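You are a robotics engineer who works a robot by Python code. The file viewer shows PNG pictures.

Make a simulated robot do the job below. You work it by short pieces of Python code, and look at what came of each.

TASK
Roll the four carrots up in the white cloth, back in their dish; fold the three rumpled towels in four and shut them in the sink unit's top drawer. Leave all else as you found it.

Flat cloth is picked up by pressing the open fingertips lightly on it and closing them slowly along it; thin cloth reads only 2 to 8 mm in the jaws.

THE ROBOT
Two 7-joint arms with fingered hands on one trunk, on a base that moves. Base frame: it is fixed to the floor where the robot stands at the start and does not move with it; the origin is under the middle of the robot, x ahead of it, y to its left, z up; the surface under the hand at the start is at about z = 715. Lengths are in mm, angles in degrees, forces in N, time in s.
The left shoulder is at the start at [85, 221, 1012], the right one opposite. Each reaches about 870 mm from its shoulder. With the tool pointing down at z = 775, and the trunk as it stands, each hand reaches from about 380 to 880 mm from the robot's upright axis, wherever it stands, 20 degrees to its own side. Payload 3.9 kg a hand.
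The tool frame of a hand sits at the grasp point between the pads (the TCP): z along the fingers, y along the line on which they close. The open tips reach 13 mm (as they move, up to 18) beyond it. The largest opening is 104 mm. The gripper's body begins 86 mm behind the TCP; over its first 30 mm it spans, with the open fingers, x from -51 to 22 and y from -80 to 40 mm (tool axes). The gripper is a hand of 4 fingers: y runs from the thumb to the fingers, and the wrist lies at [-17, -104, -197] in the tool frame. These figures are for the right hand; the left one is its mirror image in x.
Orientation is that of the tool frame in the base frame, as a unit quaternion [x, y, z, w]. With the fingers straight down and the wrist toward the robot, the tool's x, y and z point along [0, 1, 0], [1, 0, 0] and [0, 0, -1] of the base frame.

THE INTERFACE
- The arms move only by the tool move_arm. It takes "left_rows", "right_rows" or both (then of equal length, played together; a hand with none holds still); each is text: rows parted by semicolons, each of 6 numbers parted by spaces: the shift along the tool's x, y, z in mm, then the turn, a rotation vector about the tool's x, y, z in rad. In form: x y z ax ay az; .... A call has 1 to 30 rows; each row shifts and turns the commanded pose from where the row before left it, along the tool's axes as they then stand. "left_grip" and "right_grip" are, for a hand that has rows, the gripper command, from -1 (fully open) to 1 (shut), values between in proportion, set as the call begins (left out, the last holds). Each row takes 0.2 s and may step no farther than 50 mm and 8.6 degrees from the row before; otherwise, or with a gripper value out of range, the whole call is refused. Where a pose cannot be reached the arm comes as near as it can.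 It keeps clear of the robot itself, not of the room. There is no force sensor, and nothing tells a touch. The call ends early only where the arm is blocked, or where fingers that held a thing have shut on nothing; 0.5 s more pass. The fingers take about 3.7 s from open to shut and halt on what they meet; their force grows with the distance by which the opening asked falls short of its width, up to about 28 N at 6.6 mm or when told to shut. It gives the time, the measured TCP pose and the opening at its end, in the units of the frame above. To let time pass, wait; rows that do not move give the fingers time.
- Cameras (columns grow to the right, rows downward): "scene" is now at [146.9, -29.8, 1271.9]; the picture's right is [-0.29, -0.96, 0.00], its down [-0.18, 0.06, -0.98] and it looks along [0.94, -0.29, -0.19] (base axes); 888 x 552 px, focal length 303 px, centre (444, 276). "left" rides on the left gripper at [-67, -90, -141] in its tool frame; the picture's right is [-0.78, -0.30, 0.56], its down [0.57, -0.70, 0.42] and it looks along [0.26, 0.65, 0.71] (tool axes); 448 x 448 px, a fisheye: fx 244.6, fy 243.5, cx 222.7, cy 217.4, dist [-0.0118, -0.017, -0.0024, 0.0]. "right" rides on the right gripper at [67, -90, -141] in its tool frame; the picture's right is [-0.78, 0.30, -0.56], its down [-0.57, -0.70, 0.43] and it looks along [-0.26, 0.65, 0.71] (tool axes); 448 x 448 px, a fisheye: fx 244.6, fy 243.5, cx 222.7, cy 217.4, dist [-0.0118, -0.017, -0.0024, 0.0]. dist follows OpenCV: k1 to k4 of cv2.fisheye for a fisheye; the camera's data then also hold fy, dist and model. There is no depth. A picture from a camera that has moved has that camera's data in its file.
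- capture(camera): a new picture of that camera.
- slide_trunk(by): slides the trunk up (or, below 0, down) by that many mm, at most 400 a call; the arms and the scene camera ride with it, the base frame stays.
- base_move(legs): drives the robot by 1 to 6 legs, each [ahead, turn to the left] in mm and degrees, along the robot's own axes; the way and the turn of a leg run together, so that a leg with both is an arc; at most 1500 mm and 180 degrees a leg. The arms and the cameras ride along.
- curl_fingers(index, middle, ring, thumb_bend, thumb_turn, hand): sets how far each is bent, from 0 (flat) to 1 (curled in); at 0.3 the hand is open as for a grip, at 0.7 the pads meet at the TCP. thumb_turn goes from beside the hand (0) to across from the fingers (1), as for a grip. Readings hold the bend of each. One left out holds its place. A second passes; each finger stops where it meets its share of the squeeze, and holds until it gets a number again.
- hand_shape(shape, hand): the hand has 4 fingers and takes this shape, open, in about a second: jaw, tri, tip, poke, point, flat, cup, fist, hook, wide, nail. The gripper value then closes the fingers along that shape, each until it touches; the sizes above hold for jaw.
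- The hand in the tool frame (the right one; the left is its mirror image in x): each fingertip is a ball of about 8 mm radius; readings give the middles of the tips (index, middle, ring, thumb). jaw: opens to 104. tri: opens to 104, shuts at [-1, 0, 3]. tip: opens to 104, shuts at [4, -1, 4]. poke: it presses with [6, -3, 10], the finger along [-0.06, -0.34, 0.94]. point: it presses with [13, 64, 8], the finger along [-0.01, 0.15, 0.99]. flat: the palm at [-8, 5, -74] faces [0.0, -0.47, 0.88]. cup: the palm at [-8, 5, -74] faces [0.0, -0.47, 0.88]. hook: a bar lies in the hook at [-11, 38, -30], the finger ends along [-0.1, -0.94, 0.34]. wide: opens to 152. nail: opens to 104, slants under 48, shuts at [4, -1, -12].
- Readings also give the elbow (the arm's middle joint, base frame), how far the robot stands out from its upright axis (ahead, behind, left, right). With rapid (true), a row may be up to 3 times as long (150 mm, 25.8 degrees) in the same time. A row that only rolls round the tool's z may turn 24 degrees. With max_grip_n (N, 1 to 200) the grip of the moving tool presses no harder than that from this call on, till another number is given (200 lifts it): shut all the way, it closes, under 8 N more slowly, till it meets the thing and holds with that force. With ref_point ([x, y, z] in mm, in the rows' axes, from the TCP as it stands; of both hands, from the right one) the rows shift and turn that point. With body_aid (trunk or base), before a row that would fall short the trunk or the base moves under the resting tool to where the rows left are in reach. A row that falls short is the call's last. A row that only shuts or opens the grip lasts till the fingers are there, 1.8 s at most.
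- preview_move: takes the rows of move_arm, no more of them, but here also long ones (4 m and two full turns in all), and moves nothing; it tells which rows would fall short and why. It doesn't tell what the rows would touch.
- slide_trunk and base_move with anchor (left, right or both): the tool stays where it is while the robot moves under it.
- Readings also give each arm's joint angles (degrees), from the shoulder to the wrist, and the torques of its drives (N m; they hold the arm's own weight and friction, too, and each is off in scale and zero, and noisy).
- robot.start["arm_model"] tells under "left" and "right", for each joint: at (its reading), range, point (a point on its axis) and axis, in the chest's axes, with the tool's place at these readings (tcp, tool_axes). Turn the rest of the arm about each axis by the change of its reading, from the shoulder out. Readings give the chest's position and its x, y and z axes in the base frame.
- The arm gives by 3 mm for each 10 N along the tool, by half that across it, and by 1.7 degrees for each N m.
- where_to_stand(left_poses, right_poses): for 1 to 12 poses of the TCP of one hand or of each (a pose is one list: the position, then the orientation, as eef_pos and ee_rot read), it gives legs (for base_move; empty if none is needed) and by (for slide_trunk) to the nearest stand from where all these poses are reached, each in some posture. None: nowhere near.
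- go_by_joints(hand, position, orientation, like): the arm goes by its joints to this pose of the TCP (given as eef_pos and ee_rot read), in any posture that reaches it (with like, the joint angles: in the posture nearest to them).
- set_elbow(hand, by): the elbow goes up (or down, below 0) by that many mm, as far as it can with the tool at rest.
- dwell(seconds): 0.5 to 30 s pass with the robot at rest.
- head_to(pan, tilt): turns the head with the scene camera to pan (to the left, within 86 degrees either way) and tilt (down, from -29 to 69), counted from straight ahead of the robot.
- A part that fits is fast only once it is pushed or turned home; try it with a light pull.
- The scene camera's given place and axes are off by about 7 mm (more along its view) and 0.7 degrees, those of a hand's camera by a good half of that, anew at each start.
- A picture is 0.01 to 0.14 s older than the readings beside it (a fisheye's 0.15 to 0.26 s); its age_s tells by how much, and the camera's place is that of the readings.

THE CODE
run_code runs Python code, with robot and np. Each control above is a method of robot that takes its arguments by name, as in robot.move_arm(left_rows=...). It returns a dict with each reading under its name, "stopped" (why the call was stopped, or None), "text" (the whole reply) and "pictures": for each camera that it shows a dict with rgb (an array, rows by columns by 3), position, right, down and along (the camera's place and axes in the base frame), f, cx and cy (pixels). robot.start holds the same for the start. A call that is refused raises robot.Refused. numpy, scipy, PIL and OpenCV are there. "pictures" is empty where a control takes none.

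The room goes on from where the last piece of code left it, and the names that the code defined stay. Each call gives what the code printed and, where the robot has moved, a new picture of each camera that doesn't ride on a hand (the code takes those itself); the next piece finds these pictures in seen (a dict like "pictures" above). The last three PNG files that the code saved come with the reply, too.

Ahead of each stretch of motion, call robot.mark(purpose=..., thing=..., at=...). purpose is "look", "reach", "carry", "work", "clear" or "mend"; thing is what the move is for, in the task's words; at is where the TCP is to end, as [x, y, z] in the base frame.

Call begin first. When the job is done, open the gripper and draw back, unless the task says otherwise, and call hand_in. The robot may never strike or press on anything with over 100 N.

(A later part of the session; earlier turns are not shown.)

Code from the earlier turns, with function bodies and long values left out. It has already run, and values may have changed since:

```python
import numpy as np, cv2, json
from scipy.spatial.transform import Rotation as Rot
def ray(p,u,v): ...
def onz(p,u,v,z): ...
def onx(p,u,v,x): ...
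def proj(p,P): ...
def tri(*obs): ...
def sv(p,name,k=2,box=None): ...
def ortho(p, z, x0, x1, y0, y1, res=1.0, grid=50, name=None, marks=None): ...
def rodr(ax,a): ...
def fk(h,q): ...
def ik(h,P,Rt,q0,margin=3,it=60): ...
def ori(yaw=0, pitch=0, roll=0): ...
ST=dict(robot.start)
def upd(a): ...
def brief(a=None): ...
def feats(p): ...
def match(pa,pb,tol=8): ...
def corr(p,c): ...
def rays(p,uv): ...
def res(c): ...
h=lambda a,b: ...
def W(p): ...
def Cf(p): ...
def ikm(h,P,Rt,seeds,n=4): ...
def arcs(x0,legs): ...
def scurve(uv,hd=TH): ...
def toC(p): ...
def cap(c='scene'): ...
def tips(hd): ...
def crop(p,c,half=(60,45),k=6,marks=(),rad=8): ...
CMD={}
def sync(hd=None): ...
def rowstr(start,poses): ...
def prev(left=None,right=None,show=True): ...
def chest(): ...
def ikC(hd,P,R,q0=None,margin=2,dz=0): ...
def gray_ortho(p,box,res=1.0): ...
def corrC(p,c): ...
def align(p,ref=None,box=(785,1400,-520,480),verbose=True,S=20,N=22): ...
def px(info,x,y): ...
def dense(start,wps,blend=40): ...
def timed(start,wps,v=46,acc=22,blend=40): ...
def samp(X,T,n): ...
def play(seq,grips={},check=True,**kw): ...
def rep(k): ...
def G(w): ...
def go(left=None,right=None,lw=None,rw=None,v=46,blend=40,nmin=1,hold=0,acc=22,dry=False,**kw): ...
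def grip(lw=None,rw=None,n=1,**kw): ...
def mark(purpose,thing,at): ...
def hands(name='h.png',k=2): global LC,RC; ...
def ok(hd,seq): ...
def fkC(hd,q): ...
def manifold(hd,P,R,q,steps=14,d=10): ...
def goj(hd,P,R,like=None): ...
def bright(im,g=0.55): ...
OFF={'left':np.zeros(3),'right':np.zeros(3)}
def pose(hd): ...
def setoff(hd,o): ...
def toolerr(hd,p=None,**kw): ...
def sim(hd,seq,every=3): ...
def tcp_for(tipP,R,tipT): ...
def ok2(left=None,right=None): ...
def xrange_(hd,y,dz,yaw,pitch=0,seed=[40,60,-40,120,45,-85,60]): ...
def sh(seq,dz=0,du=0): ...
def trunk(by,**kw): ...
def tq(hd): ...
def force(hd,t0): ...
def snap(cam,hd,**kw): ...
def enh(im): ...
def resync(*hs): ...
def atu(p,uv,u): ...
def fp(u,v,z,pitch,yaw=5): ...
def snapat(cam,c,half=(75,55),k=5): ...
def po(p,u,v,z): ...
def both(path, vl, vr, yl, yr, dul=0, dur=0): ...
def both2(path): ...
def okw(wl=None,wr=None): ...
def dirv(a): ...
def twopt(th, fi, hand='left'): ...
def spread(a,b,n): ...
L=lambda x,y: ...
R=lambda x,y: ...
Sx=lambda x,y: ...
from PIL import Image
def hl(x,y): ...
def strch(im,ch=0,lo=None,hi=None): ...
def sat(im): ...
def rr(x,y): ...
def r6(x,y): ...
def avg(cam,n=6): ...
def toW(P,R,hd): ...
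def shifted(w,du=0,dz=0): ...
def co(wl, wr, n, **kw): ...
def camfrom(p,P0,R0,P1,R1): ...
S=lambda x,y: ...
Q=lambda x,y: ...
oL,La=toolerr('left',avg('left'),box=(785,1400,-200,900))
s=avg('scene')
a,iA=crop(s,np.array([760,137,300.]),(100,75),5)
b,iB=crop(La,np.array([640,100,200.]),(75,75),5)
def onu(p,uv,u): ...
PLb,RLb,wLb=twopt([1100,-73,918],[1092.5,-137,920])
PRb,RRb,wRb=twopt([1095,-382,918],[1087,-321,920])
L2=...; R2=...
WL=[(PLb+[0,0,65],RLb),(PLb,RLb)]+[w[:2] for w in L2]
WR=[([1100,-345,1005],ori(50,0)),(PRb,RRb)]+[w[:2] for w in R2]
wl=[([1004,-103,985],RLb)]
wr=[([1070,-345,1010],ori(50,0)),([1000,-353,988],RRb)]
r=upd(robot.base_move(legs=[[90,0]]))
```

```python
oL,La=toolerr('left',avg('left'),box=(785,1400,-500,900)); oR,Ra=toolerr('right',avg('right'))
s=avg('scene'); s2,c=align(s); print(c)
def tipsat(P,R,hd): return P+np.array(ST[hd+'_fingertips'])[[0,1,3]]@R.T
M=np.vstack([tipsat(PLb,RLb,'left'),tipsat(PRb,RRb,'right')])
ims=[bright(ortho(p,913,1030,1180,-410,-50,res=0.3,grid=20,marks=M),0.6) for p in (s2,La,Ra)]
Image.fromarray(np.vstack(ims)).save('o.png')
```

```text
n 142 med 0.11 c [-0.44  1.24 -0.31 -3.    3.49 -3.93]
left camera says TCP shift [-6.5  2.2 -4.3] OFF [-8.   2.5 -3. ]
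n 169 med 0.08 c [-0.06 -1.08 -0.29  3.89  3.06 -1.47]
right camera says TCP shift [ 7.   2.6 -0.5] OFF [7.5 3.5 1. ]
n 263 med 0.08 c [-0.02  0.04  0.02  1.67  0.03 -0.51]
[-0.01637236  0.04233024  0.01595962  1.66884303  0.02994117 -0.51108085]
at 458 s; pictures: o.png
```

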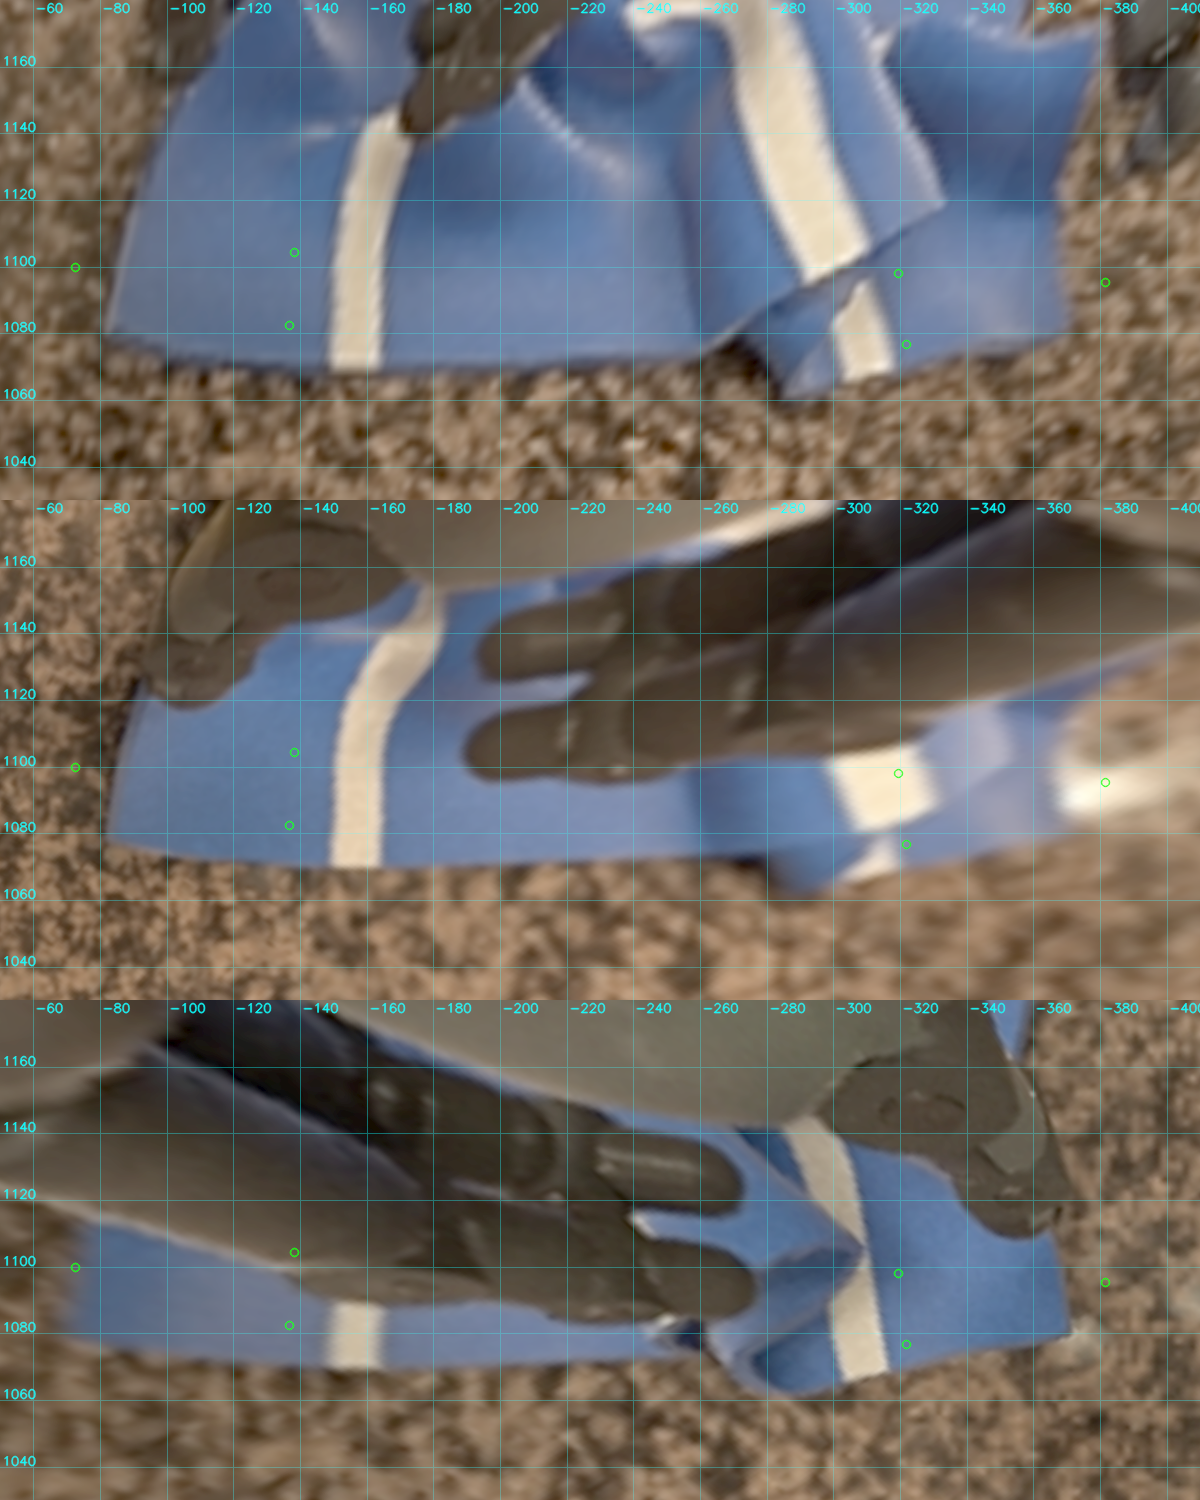

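```python
setoff('left',np.array([-6.5,2.2,-4.0])); setoff('right',np.array([7,2.6,-0.3])); sync()
mark('reach','blue towel',PLb)
PL0=PLb.copy(); PR0=PRb.copy(); PL0[2]=920.5; PR0[2]=919.0; PL0[0]-=1
wl=[(PL0+[0,0,22],RLb),(PL0,RLb,0.5)]; wr=[(PR0+[2,-13,16],RRb),(PR0+[0,-2,5],RRb,0.5),(PR0,RRb,0.4)]
r=go(left=wl,right=wr,v=18,acc=9,blend=6)
print(tips('left').round(1),tips('right').round(1))
hands('h.png',2)
```

```text
left at [1093.3 -105.2  923. ] err [-1.9  0.3  2.5] [-0.2 -0.1 -0.2] w 47.7 q [76, -1, -61, 50, 91, -59, -42] t 459.3
right at [1088.6 -350.7  921.8] err [-2.3  0.4  2.8] [-0.1 -0.3 -0. ] w 44.7 q [66, 71, -81, 45, 142, -92, -116] t 459.3
[[1079.4 -136.4  920.7]
 [1101.5 -138.   920.1]
 [1123.4  -99.3  976.9]
 [1097.1  -72.3  918.2]] [[1074.8 -322.2  919.3]
 [1095.4 -319.7  919.4]
 [1119.5 -355.9  975.5]
 [1093.1 -381.2  918.1]]
at 459 s; pictures: scene, h.png
```

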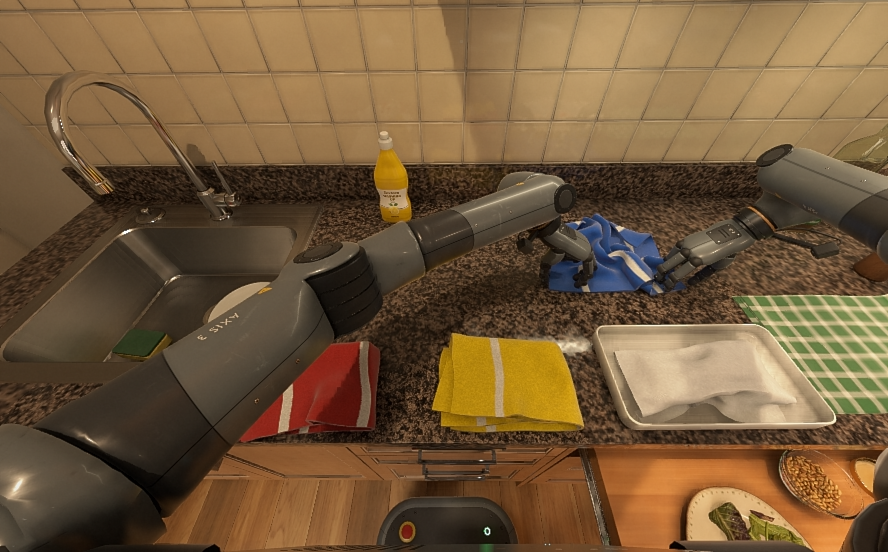

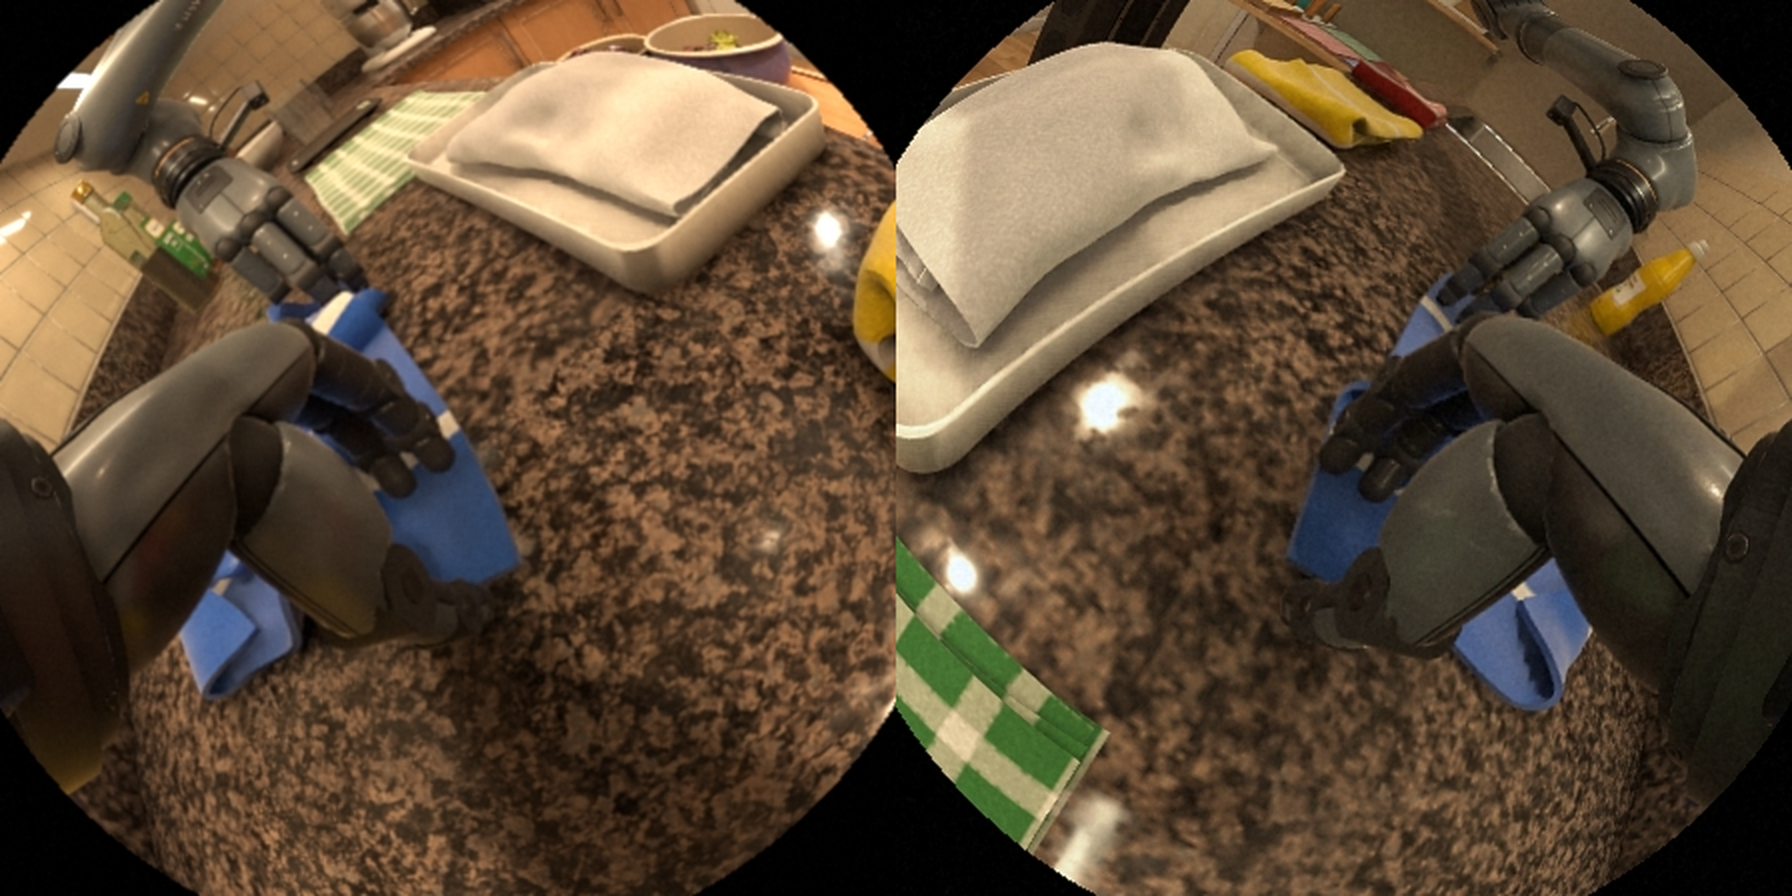

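```python
dl=RLb[:,1].copy(); dl[2]=0; dr=RRb[:,1].copy(); dr[2]=0
RL0=ori(-96.7,0.5); RR0=ori(97.5,0.5)
from scipy.spatial.transform import Slerp
def lin(hd,P1,R1,n):
    P0,R0=CMD[hd]; sl=Slerp([0,1],Rot.from_matrix([R0,R1])); return [(P0+(np.array(P1)-P0)*i/n,sl(i/n).as_matrix()) for i in range(1,n+1)]
seq={'left':lin('left',PL0+dl*22,RLb,13),'right':lin('right',PR0+dr*20,RRb,13)}
r=play(seq,{'left':1,'right':1},check=False,max_grip_n=7)
if max(ST['left_grip_width'],ST['right_grip_width'])>5: r=grip(lw=0,rw=0,n=2,max_grip_n=7)
mark('work','blue towel',[1085,-115,965])
r=go(left=[([1085,-118,968],ori(-94,0))],right=[([1082,-335,968],ori(94,0))],v=16,acc=8,lw=0,rw=0,max_grip_n=200)
hands('h.png',2)
```

```text
left at [1090.6 -126.   924.6] err [-2.   1.3  4.1] [-0.2 -0.3  0. ] w 0.0 q [87, -4, -76, 42, 113, -52, -47] t 462.3
right at [1085.8 -331.6  922. ] err [-2.5 -0.4  3. ] [-0.2 -0.3 -0. ] w 0.0 q [66, 74, -82, 54, 142, -87, -112] t 462.3
left at [1082.3 -117.1  969.1] err [-2.7  0.9  1.1] [-0.1 -0.3 -0.3] w 0.0 q [91, 4, -79, 57, 110, -50, -34] t 463.8
right at [1079.3 -335.2  969.3] err [-2.7 -0.2  1.3] [-0.1 -0.1 -0.1] w 0.0 q [70, 83, -83, 64, 142, -85, -105] t 463.8
at 464 s; pictures: scene, h.png
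```

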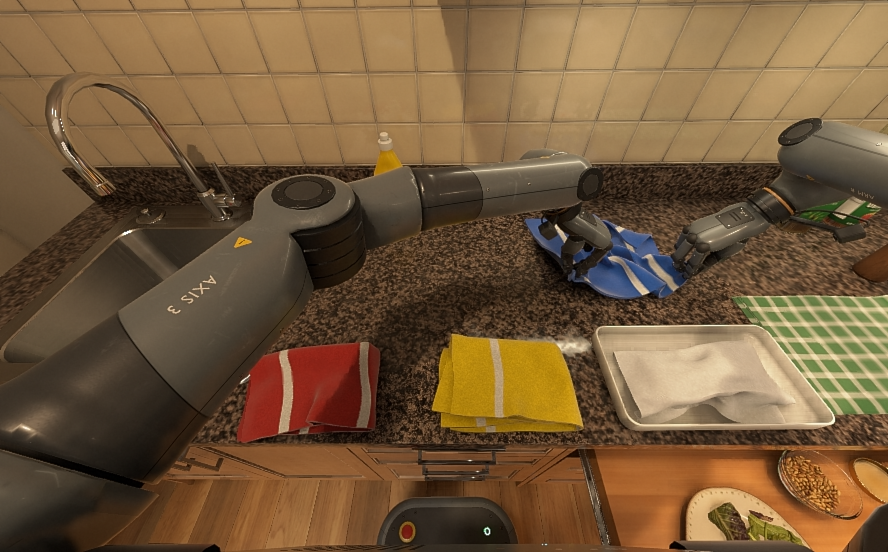

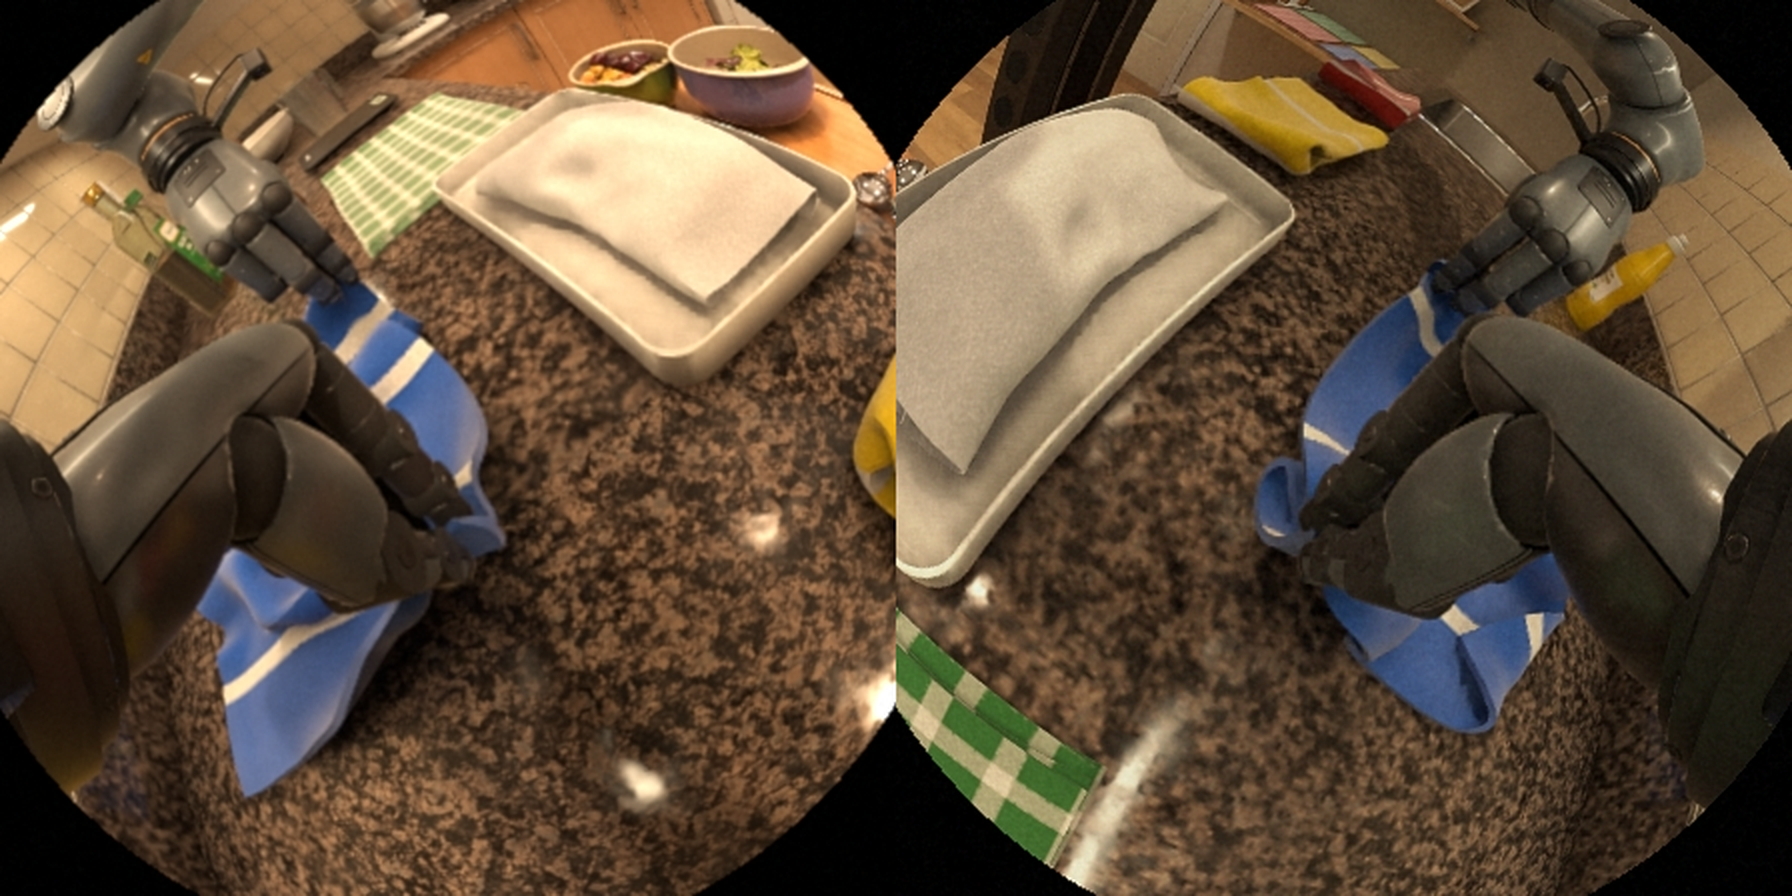

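```python
sync()
mark('work','blue towel',[995,205,1200])
wl,wr=both2([(1065,-10,1050,-90,1065,-315,1050,90,0),(1025,110,1165,-89,1025,-210,1165,89,0),(992,205,1202,-88,992,-120,1202,88,0)])
seq=co(wl,wr,19)
print([round(float(np.linalg.norm(a[0]-b[0]))) for a,b in zip(seq['left'],seq['right'])])
r=play(seq)
hands('h.png',2)
s=cap('scene'); im,info=crop(s,np.array([990,40,1080.]),(170,130),4); Image.fromarray(bright(im,0.75)).save('c.png')
```

```text
[228, 239, 252, 265, 279, 293, 307, 316, 321, 322, 321, 320, 320, 321, 323, 323, 324, 325, 325]
left at [ 991.1  205.3 1201.8] err [-0.9  0.3 -0.2] [-0.3 -0.   0.1] w 0.0 q [97, 79, -65, 119, 133, -65, -25] t 468.3
right at [ 991.1 -119.5 1202.5] err [-0.9  0.5  0.5] [ 0.  -0.1  0. ] w 0.0 q [93, 106, -69, 116, 146, -80, -53] t 468.3
at 471 s; pictures: scene, h.png, c.png
```

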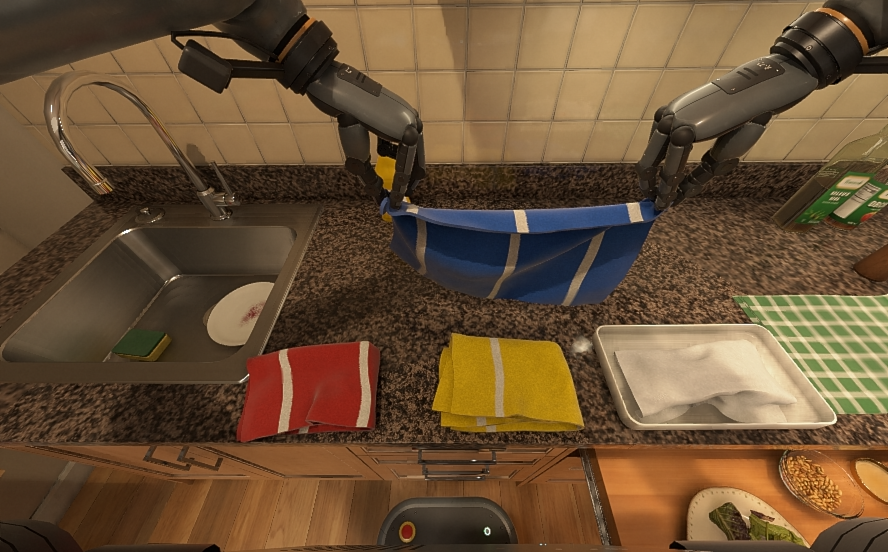

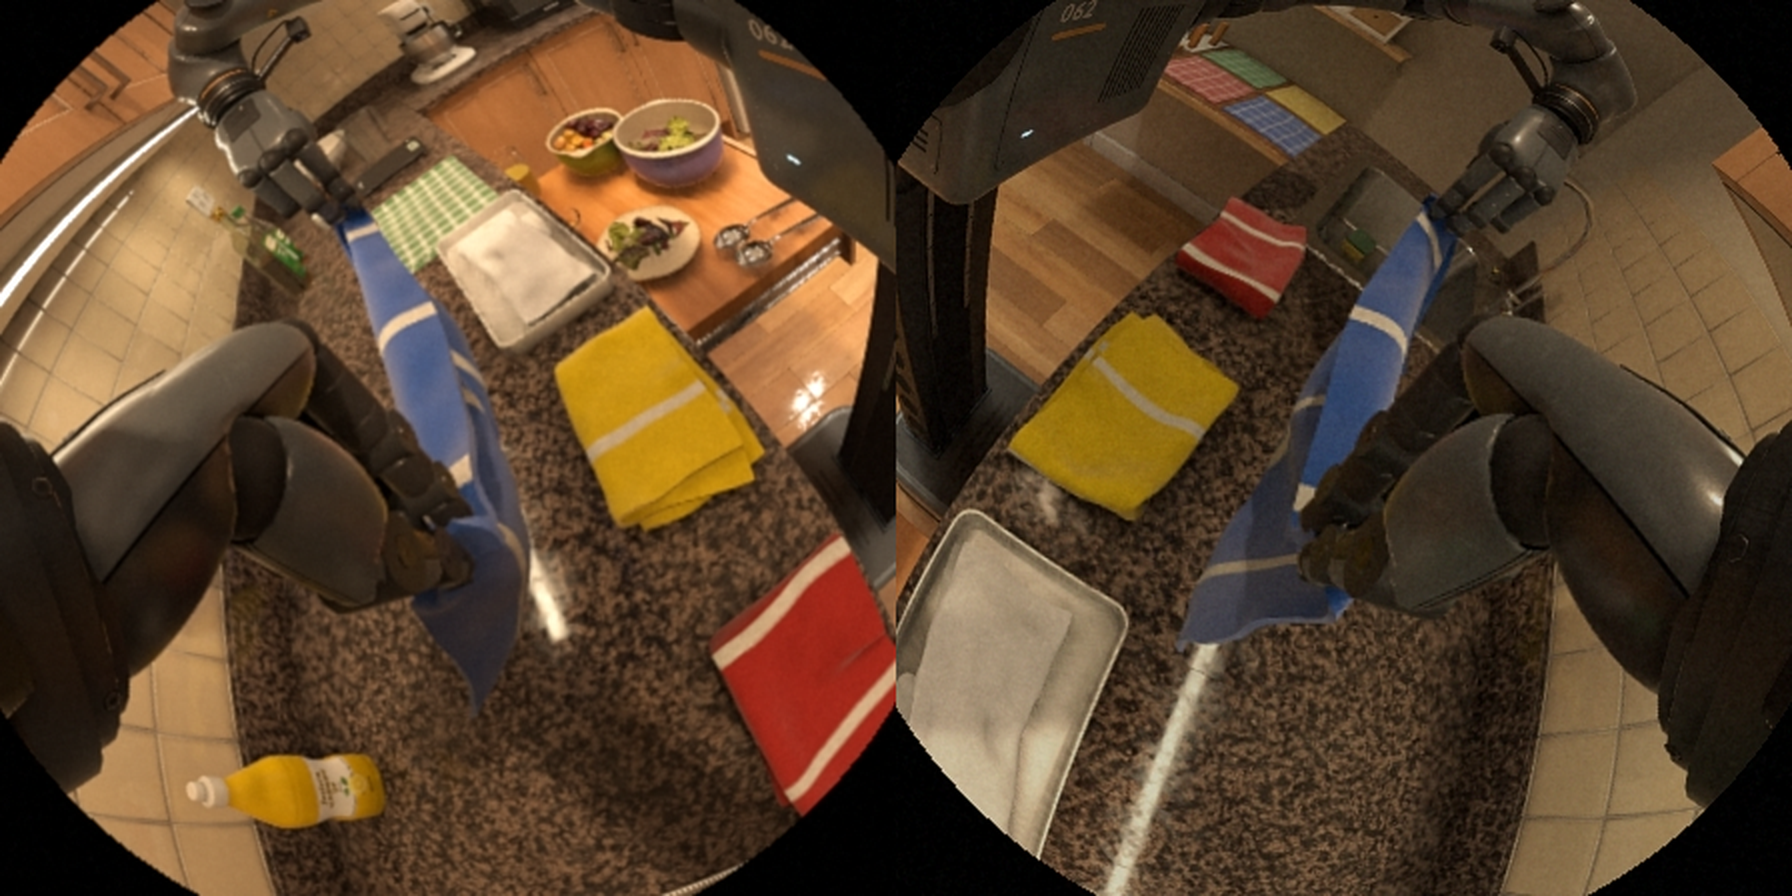

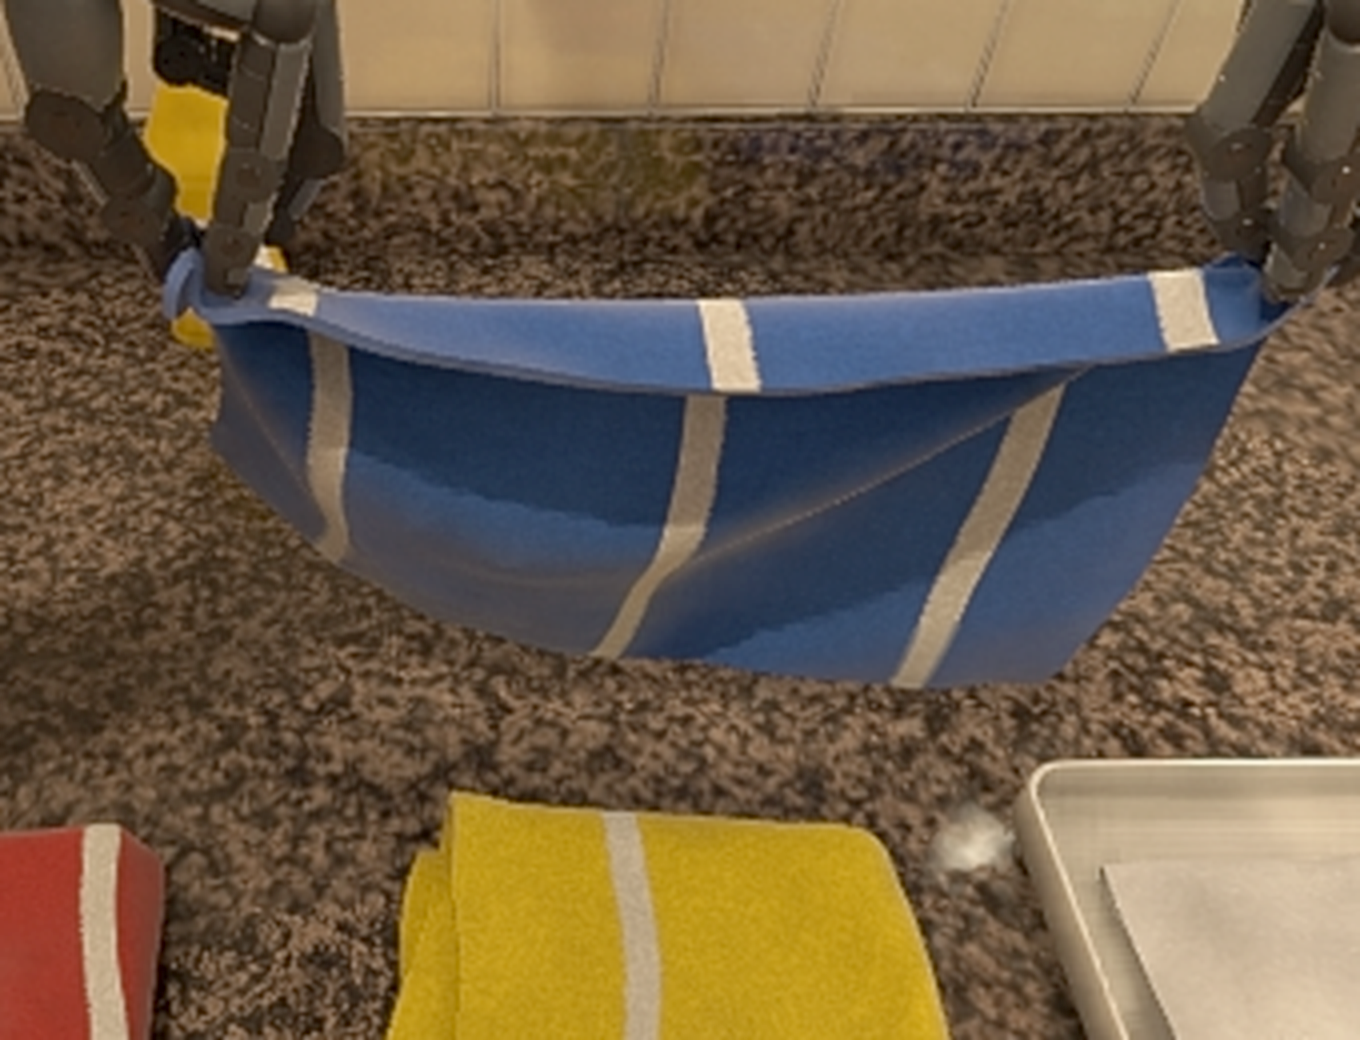

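```python
oL,La=toolerr('left',LC,box=(785,1400,-500,900)); oR,Ra=toolerr('right',RC)
print('ll',tri((s,*px(info,213,432)),(La,*hl(478,708))),'lr',tri((s,*px(info,1050,682)),(Ra,*hl(1180-896,648))))
wl,wr=both2([(965,250,1192,-88,965,-83,1192,88,-32)])
l2,r2=both2([(985,250,1168,-88,985,-83,1168,88,-32),(1060,250,1120,-86,1060,-83,1120,86,-24),(1130,250,1060,-84,1130,-83,1060,84,-12),(1182,250,1005,-82,1182,-83,1005,82,-4)])
print(okw(wl+l2,wr+r2))
X,T=timed(CMD['right'],wr+r2,v=46,blend=5,acc=22); seq=samp(X,T,20)
q=np.array(ST['right_joint angles'])
for P,R in seq[::2]:
    q,e=ikC('right',P-OFF['right'],R,q); J=fkC('right',q)[2]; print(P.round(),q.round().astype(int),'j6',J[5].round(),'j7',J[6].round())
```

```text
n 107 med 0.08 c [ 0.12  0.62 -0.65 -5.15  1.37 -3.33]
left camera says TCP shift [-7.7  0.9 -4.3] OFF [-6.5  2.2 -4. ]
n 71 med 0.06 c [ 0.14 -1.3  -0.2   1.51  3.13 -1.9 ]
right camera says TCP shift [ 5.   3.2 -0.1] OFF [ 7.   2.6 -0.3]
ll (array([1095. ,  240. , 1029.3]), [1.6, 1.6]) lr (array([1008.8, -146.2,  958.2]), [5.5, 5.5])
OK
[ 990. -117. 1201.] [ 93 104 -69 114 146 -81 -52] j6 [1004. -225. 1397.] j7 [1004. -192. 1354.]
[ 983. -107. 1199.] [ 93 100 -70 111 149 -86 -47] j6 [1026. -215. 1389.] j7 [1019. -182. 1346.]
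[ 976.  -98. 1196.] [ 92  96 -71 107 152 -90 -42] j6 [1047. -205. 1377.] j7 [1033. -172. 1335.]
[ 968.  -88. 1193.] [ 92  92 -72 104 155 -94 -38] j6 [1065. -195. 1361.] j7 [1046. -162. 1322.]
[ 982.  -83. 1171.] [ 90  87 -74 100 154 -94 -38] j6 [1091. -190. 1331.] j7 [1068. -157. 1293.]
[1023.  -83. 1144.] [ 88  82 -75  94 149 -91 -43] j6 [1118. -191. 1312.] j7 [1099. -158. 1273.]
[1064.  -83. 1116.] [ 87  77 -76  88 144 -88 -47] j6 [1144. -191. 1293.] j7 [1128. -158. 1252.]
[1102.  -83. 1084.] [ 85  73 -77  85 139 -82 -52] j6 [1159. -191. 1270.] j7 [1149. -158. 1228.]
[1138.  -83. 1051.] [ 83  70 -77  81 135 -76 -56] j6 [1173. -191. 1244.] j7 [1168. -158. 1200.]
[1172.  -83. 1015.] [ 80  66 -78  76 132 -70 -61] j6 [1187. -191. 1211.] j7 [1187. -159. 1167.]
at 471 s; pictures: scene
```

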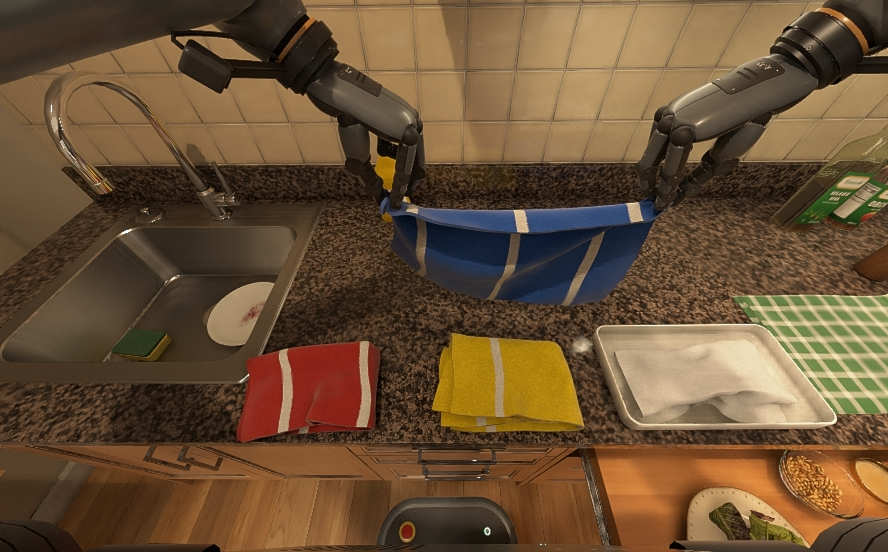

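```python
wl,wr=both2([(962,250,1188,-88,962,-83,1188,88,-32)])
r=play(co(wl,wr,8))
hands('h.png',2)
s=cap('scene'); im,info=crop(s,np.array([980,85,1070.]),(170,130),4); Image.fromarray(bright(im,0.7)).save('c.png')
```

```text
left at [ 962.   249.  1187.9] err [ 0.  -1.  -0.1] [-0.2  0.1  0.3] w 0.0 q [93, 75, -69, 103, 153, -84, -25] t 473.0
right at [ 962.   -82.9 1188.6] err [-0.   0.1  0.6] [0.  0.1 0.3] w 0.0 q [94, 90, -76, 104, 157, -94, -37] t 473.0
at 475 s; pictures: scene, h.png, c.png
```

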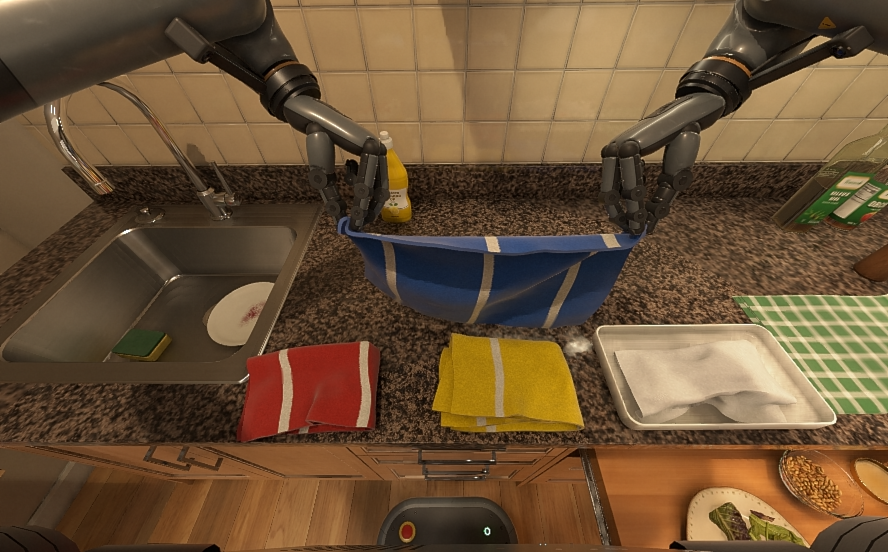

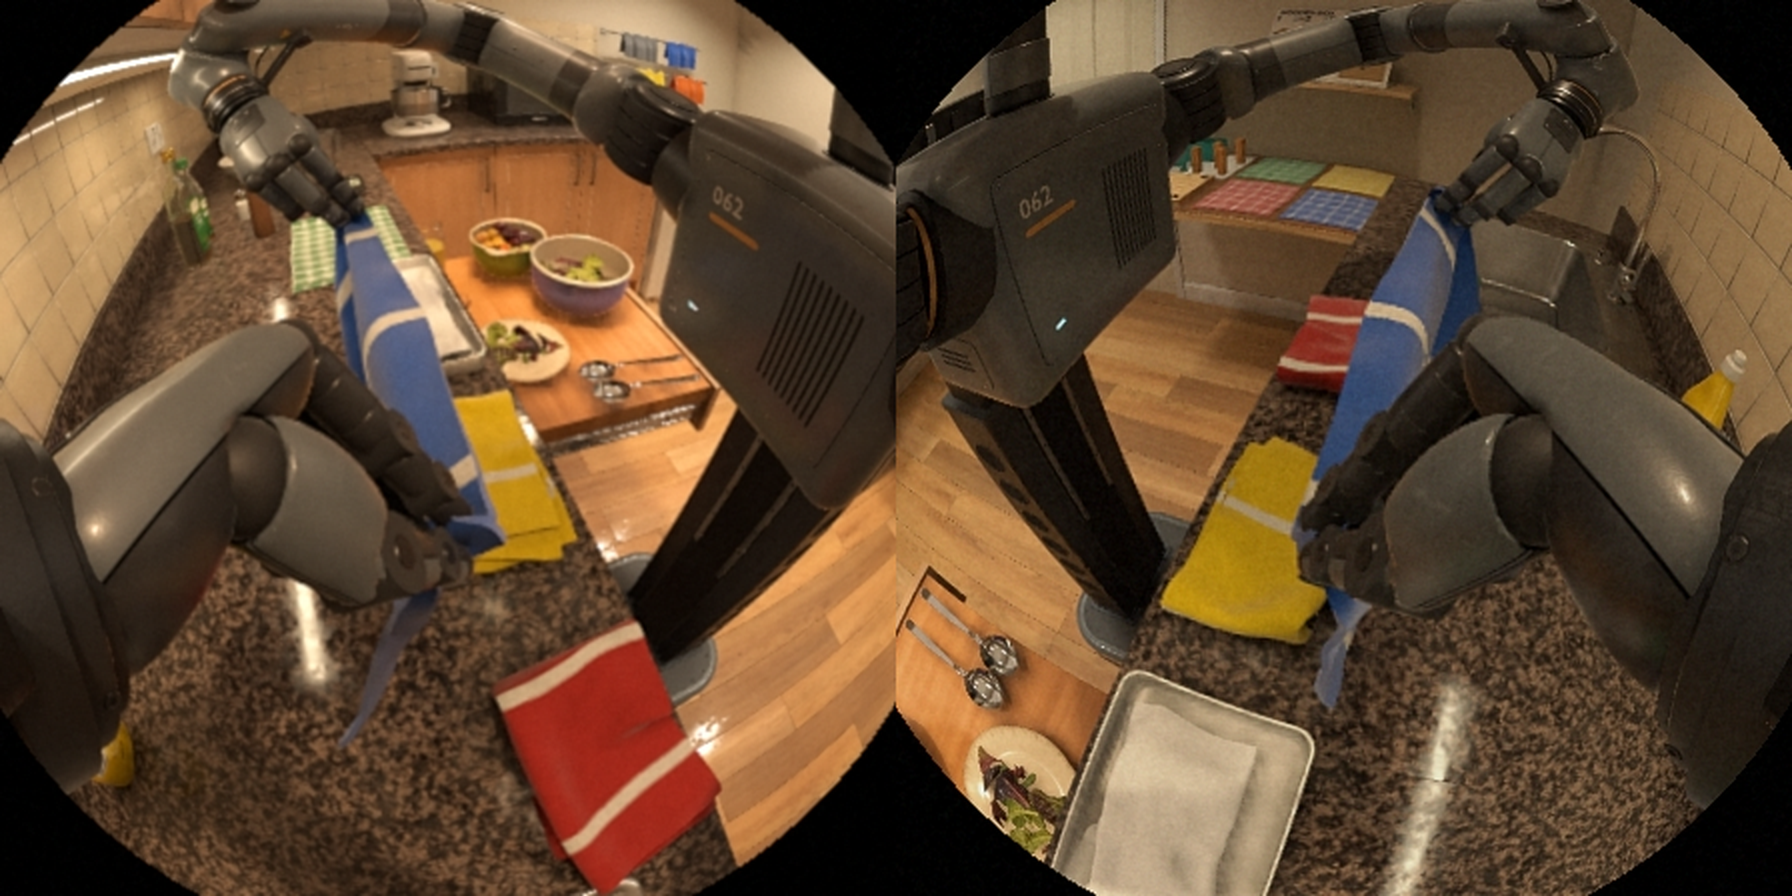

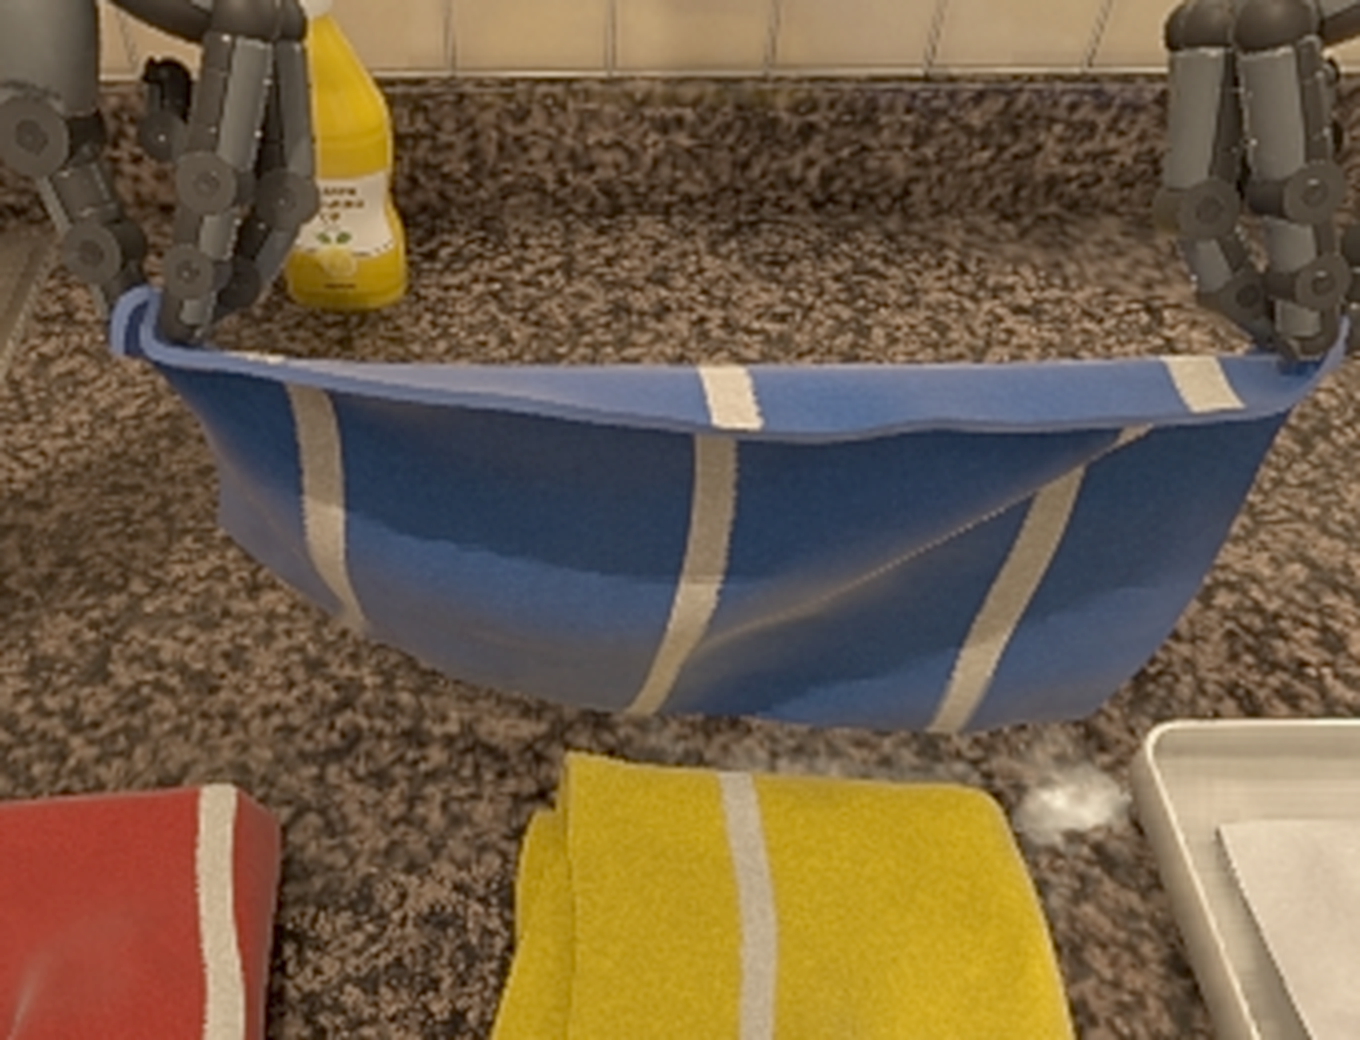

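```python
oL,La=toolerr('left',LC,box=(785,1400,-500,900)); oR,Ra=toolerr('right',RC)
print('ll',tri((s,*px(info,220,530)),(La,*hl(340,747))),'lr',tri((s,*px(info,1095,712)),(Ra,*hl(1330-896,708))))
for q in [(360,630),(645,712),(950,730)]:
    o,d=ray(s,*px(info,*q))
    print(q,[ (o+d*(z-o[2])/d[2]).round() for z in (930,950,970)])
a,i1=crop(La,np.array([1020,280,1000.]),(60,60),7); b,i2=crop(Ra,np.array([985,-110,980.]),(60,60),7)
Image.fromarray(bright(np.hstack([a,b]),0.6)).save('c.png')
```

```text
n 141 med 0.1 c [-0.37  0.54 -0.74 -5.18  2.76 -1.96]
left camera says TCP shift [-7.8  1.9 -1.3] OFF [-6.5  2.2 -4. ]
n 73 med 0.07 c [-0.   -1.14 -0.26  0.34  4.1  -2.15]
right camera says TCP shift [ 3.8  4.2 -2.4] OFF [ 7.   2.6 -0.3]
ll (array([1060.4,  291.8,  976.4]), [4.1, 4.1]) lr (array([ 973.7, -109.9,  946.6]), [0.9, 0.9])
(360, 630) [array([1031.,  230.,  930.]), array([1017.,  226.,  950.]), array([1002.,  222.,  970.])]
(645, 712) [array([984.,  91., 930.]), array([971.,  93., 950.]), array([959.,  95., 970.])]
(950, 730) [array([974., -49., 930.]), array([962., -42., 950.]), array([950., -34., 970.])]
at 475 s; pictures: c.png
```

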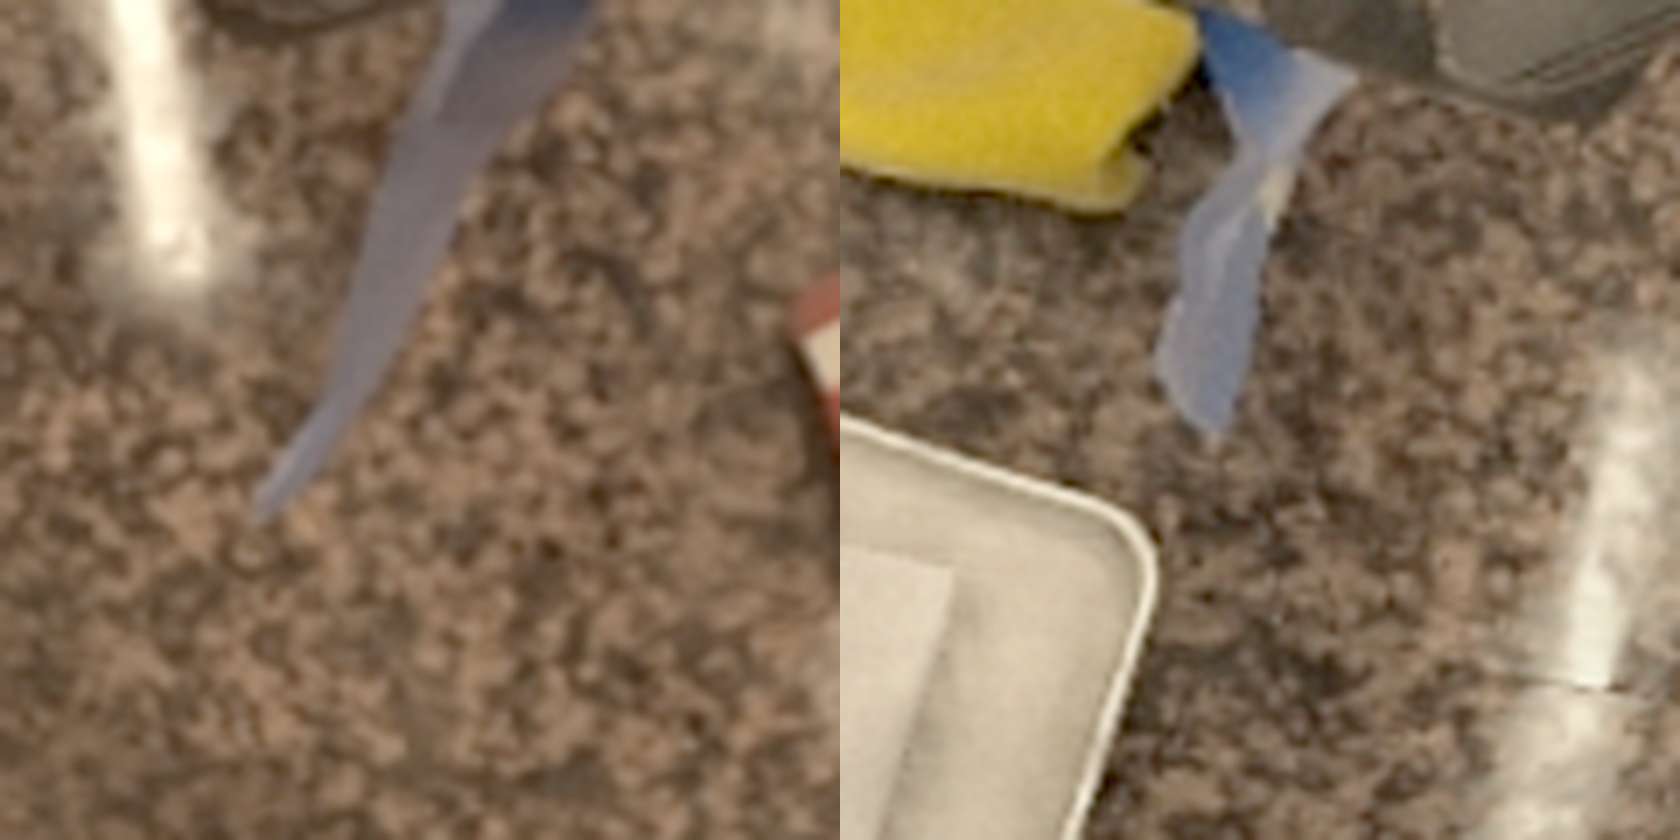

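```python
mark('work','blue towel',[1020,250,1125])
wl,wr=both2([(958,250,1162,-78,972,-82,1160,88,-34),(985,250,1140,-70,1008,-82,1138,87,-34),(1020,250,1124,-68,1045,-82,1120,86,-32)])
print(okw(wl,wr))
r=play(co(wl,wr,8))
hands('h.png',2)
s=cap('scene'); im,info=crop(s,np.array([1020,85,1020.]),(150,100),5); Image.fromarray(bright(im,0.65)).save('c.png')
```

```text
OK
left at [1019.   249.6 1123.7] err [-1.  -0.4 -0.3] [0.1 0.  0.2] w 0.0 q [92, 70, -77, 101, 140, -76, -12] t 476.8
right at [1045.2  -82.  1119.7] err [ 0.2  0.  -0.3] [ 0.  -0.1  0.3] w 0.0 q [89, 75, -80, 86, 150, -93, -44] t 476.8
at 478 s; pictures: scene, h.png, c.png
```

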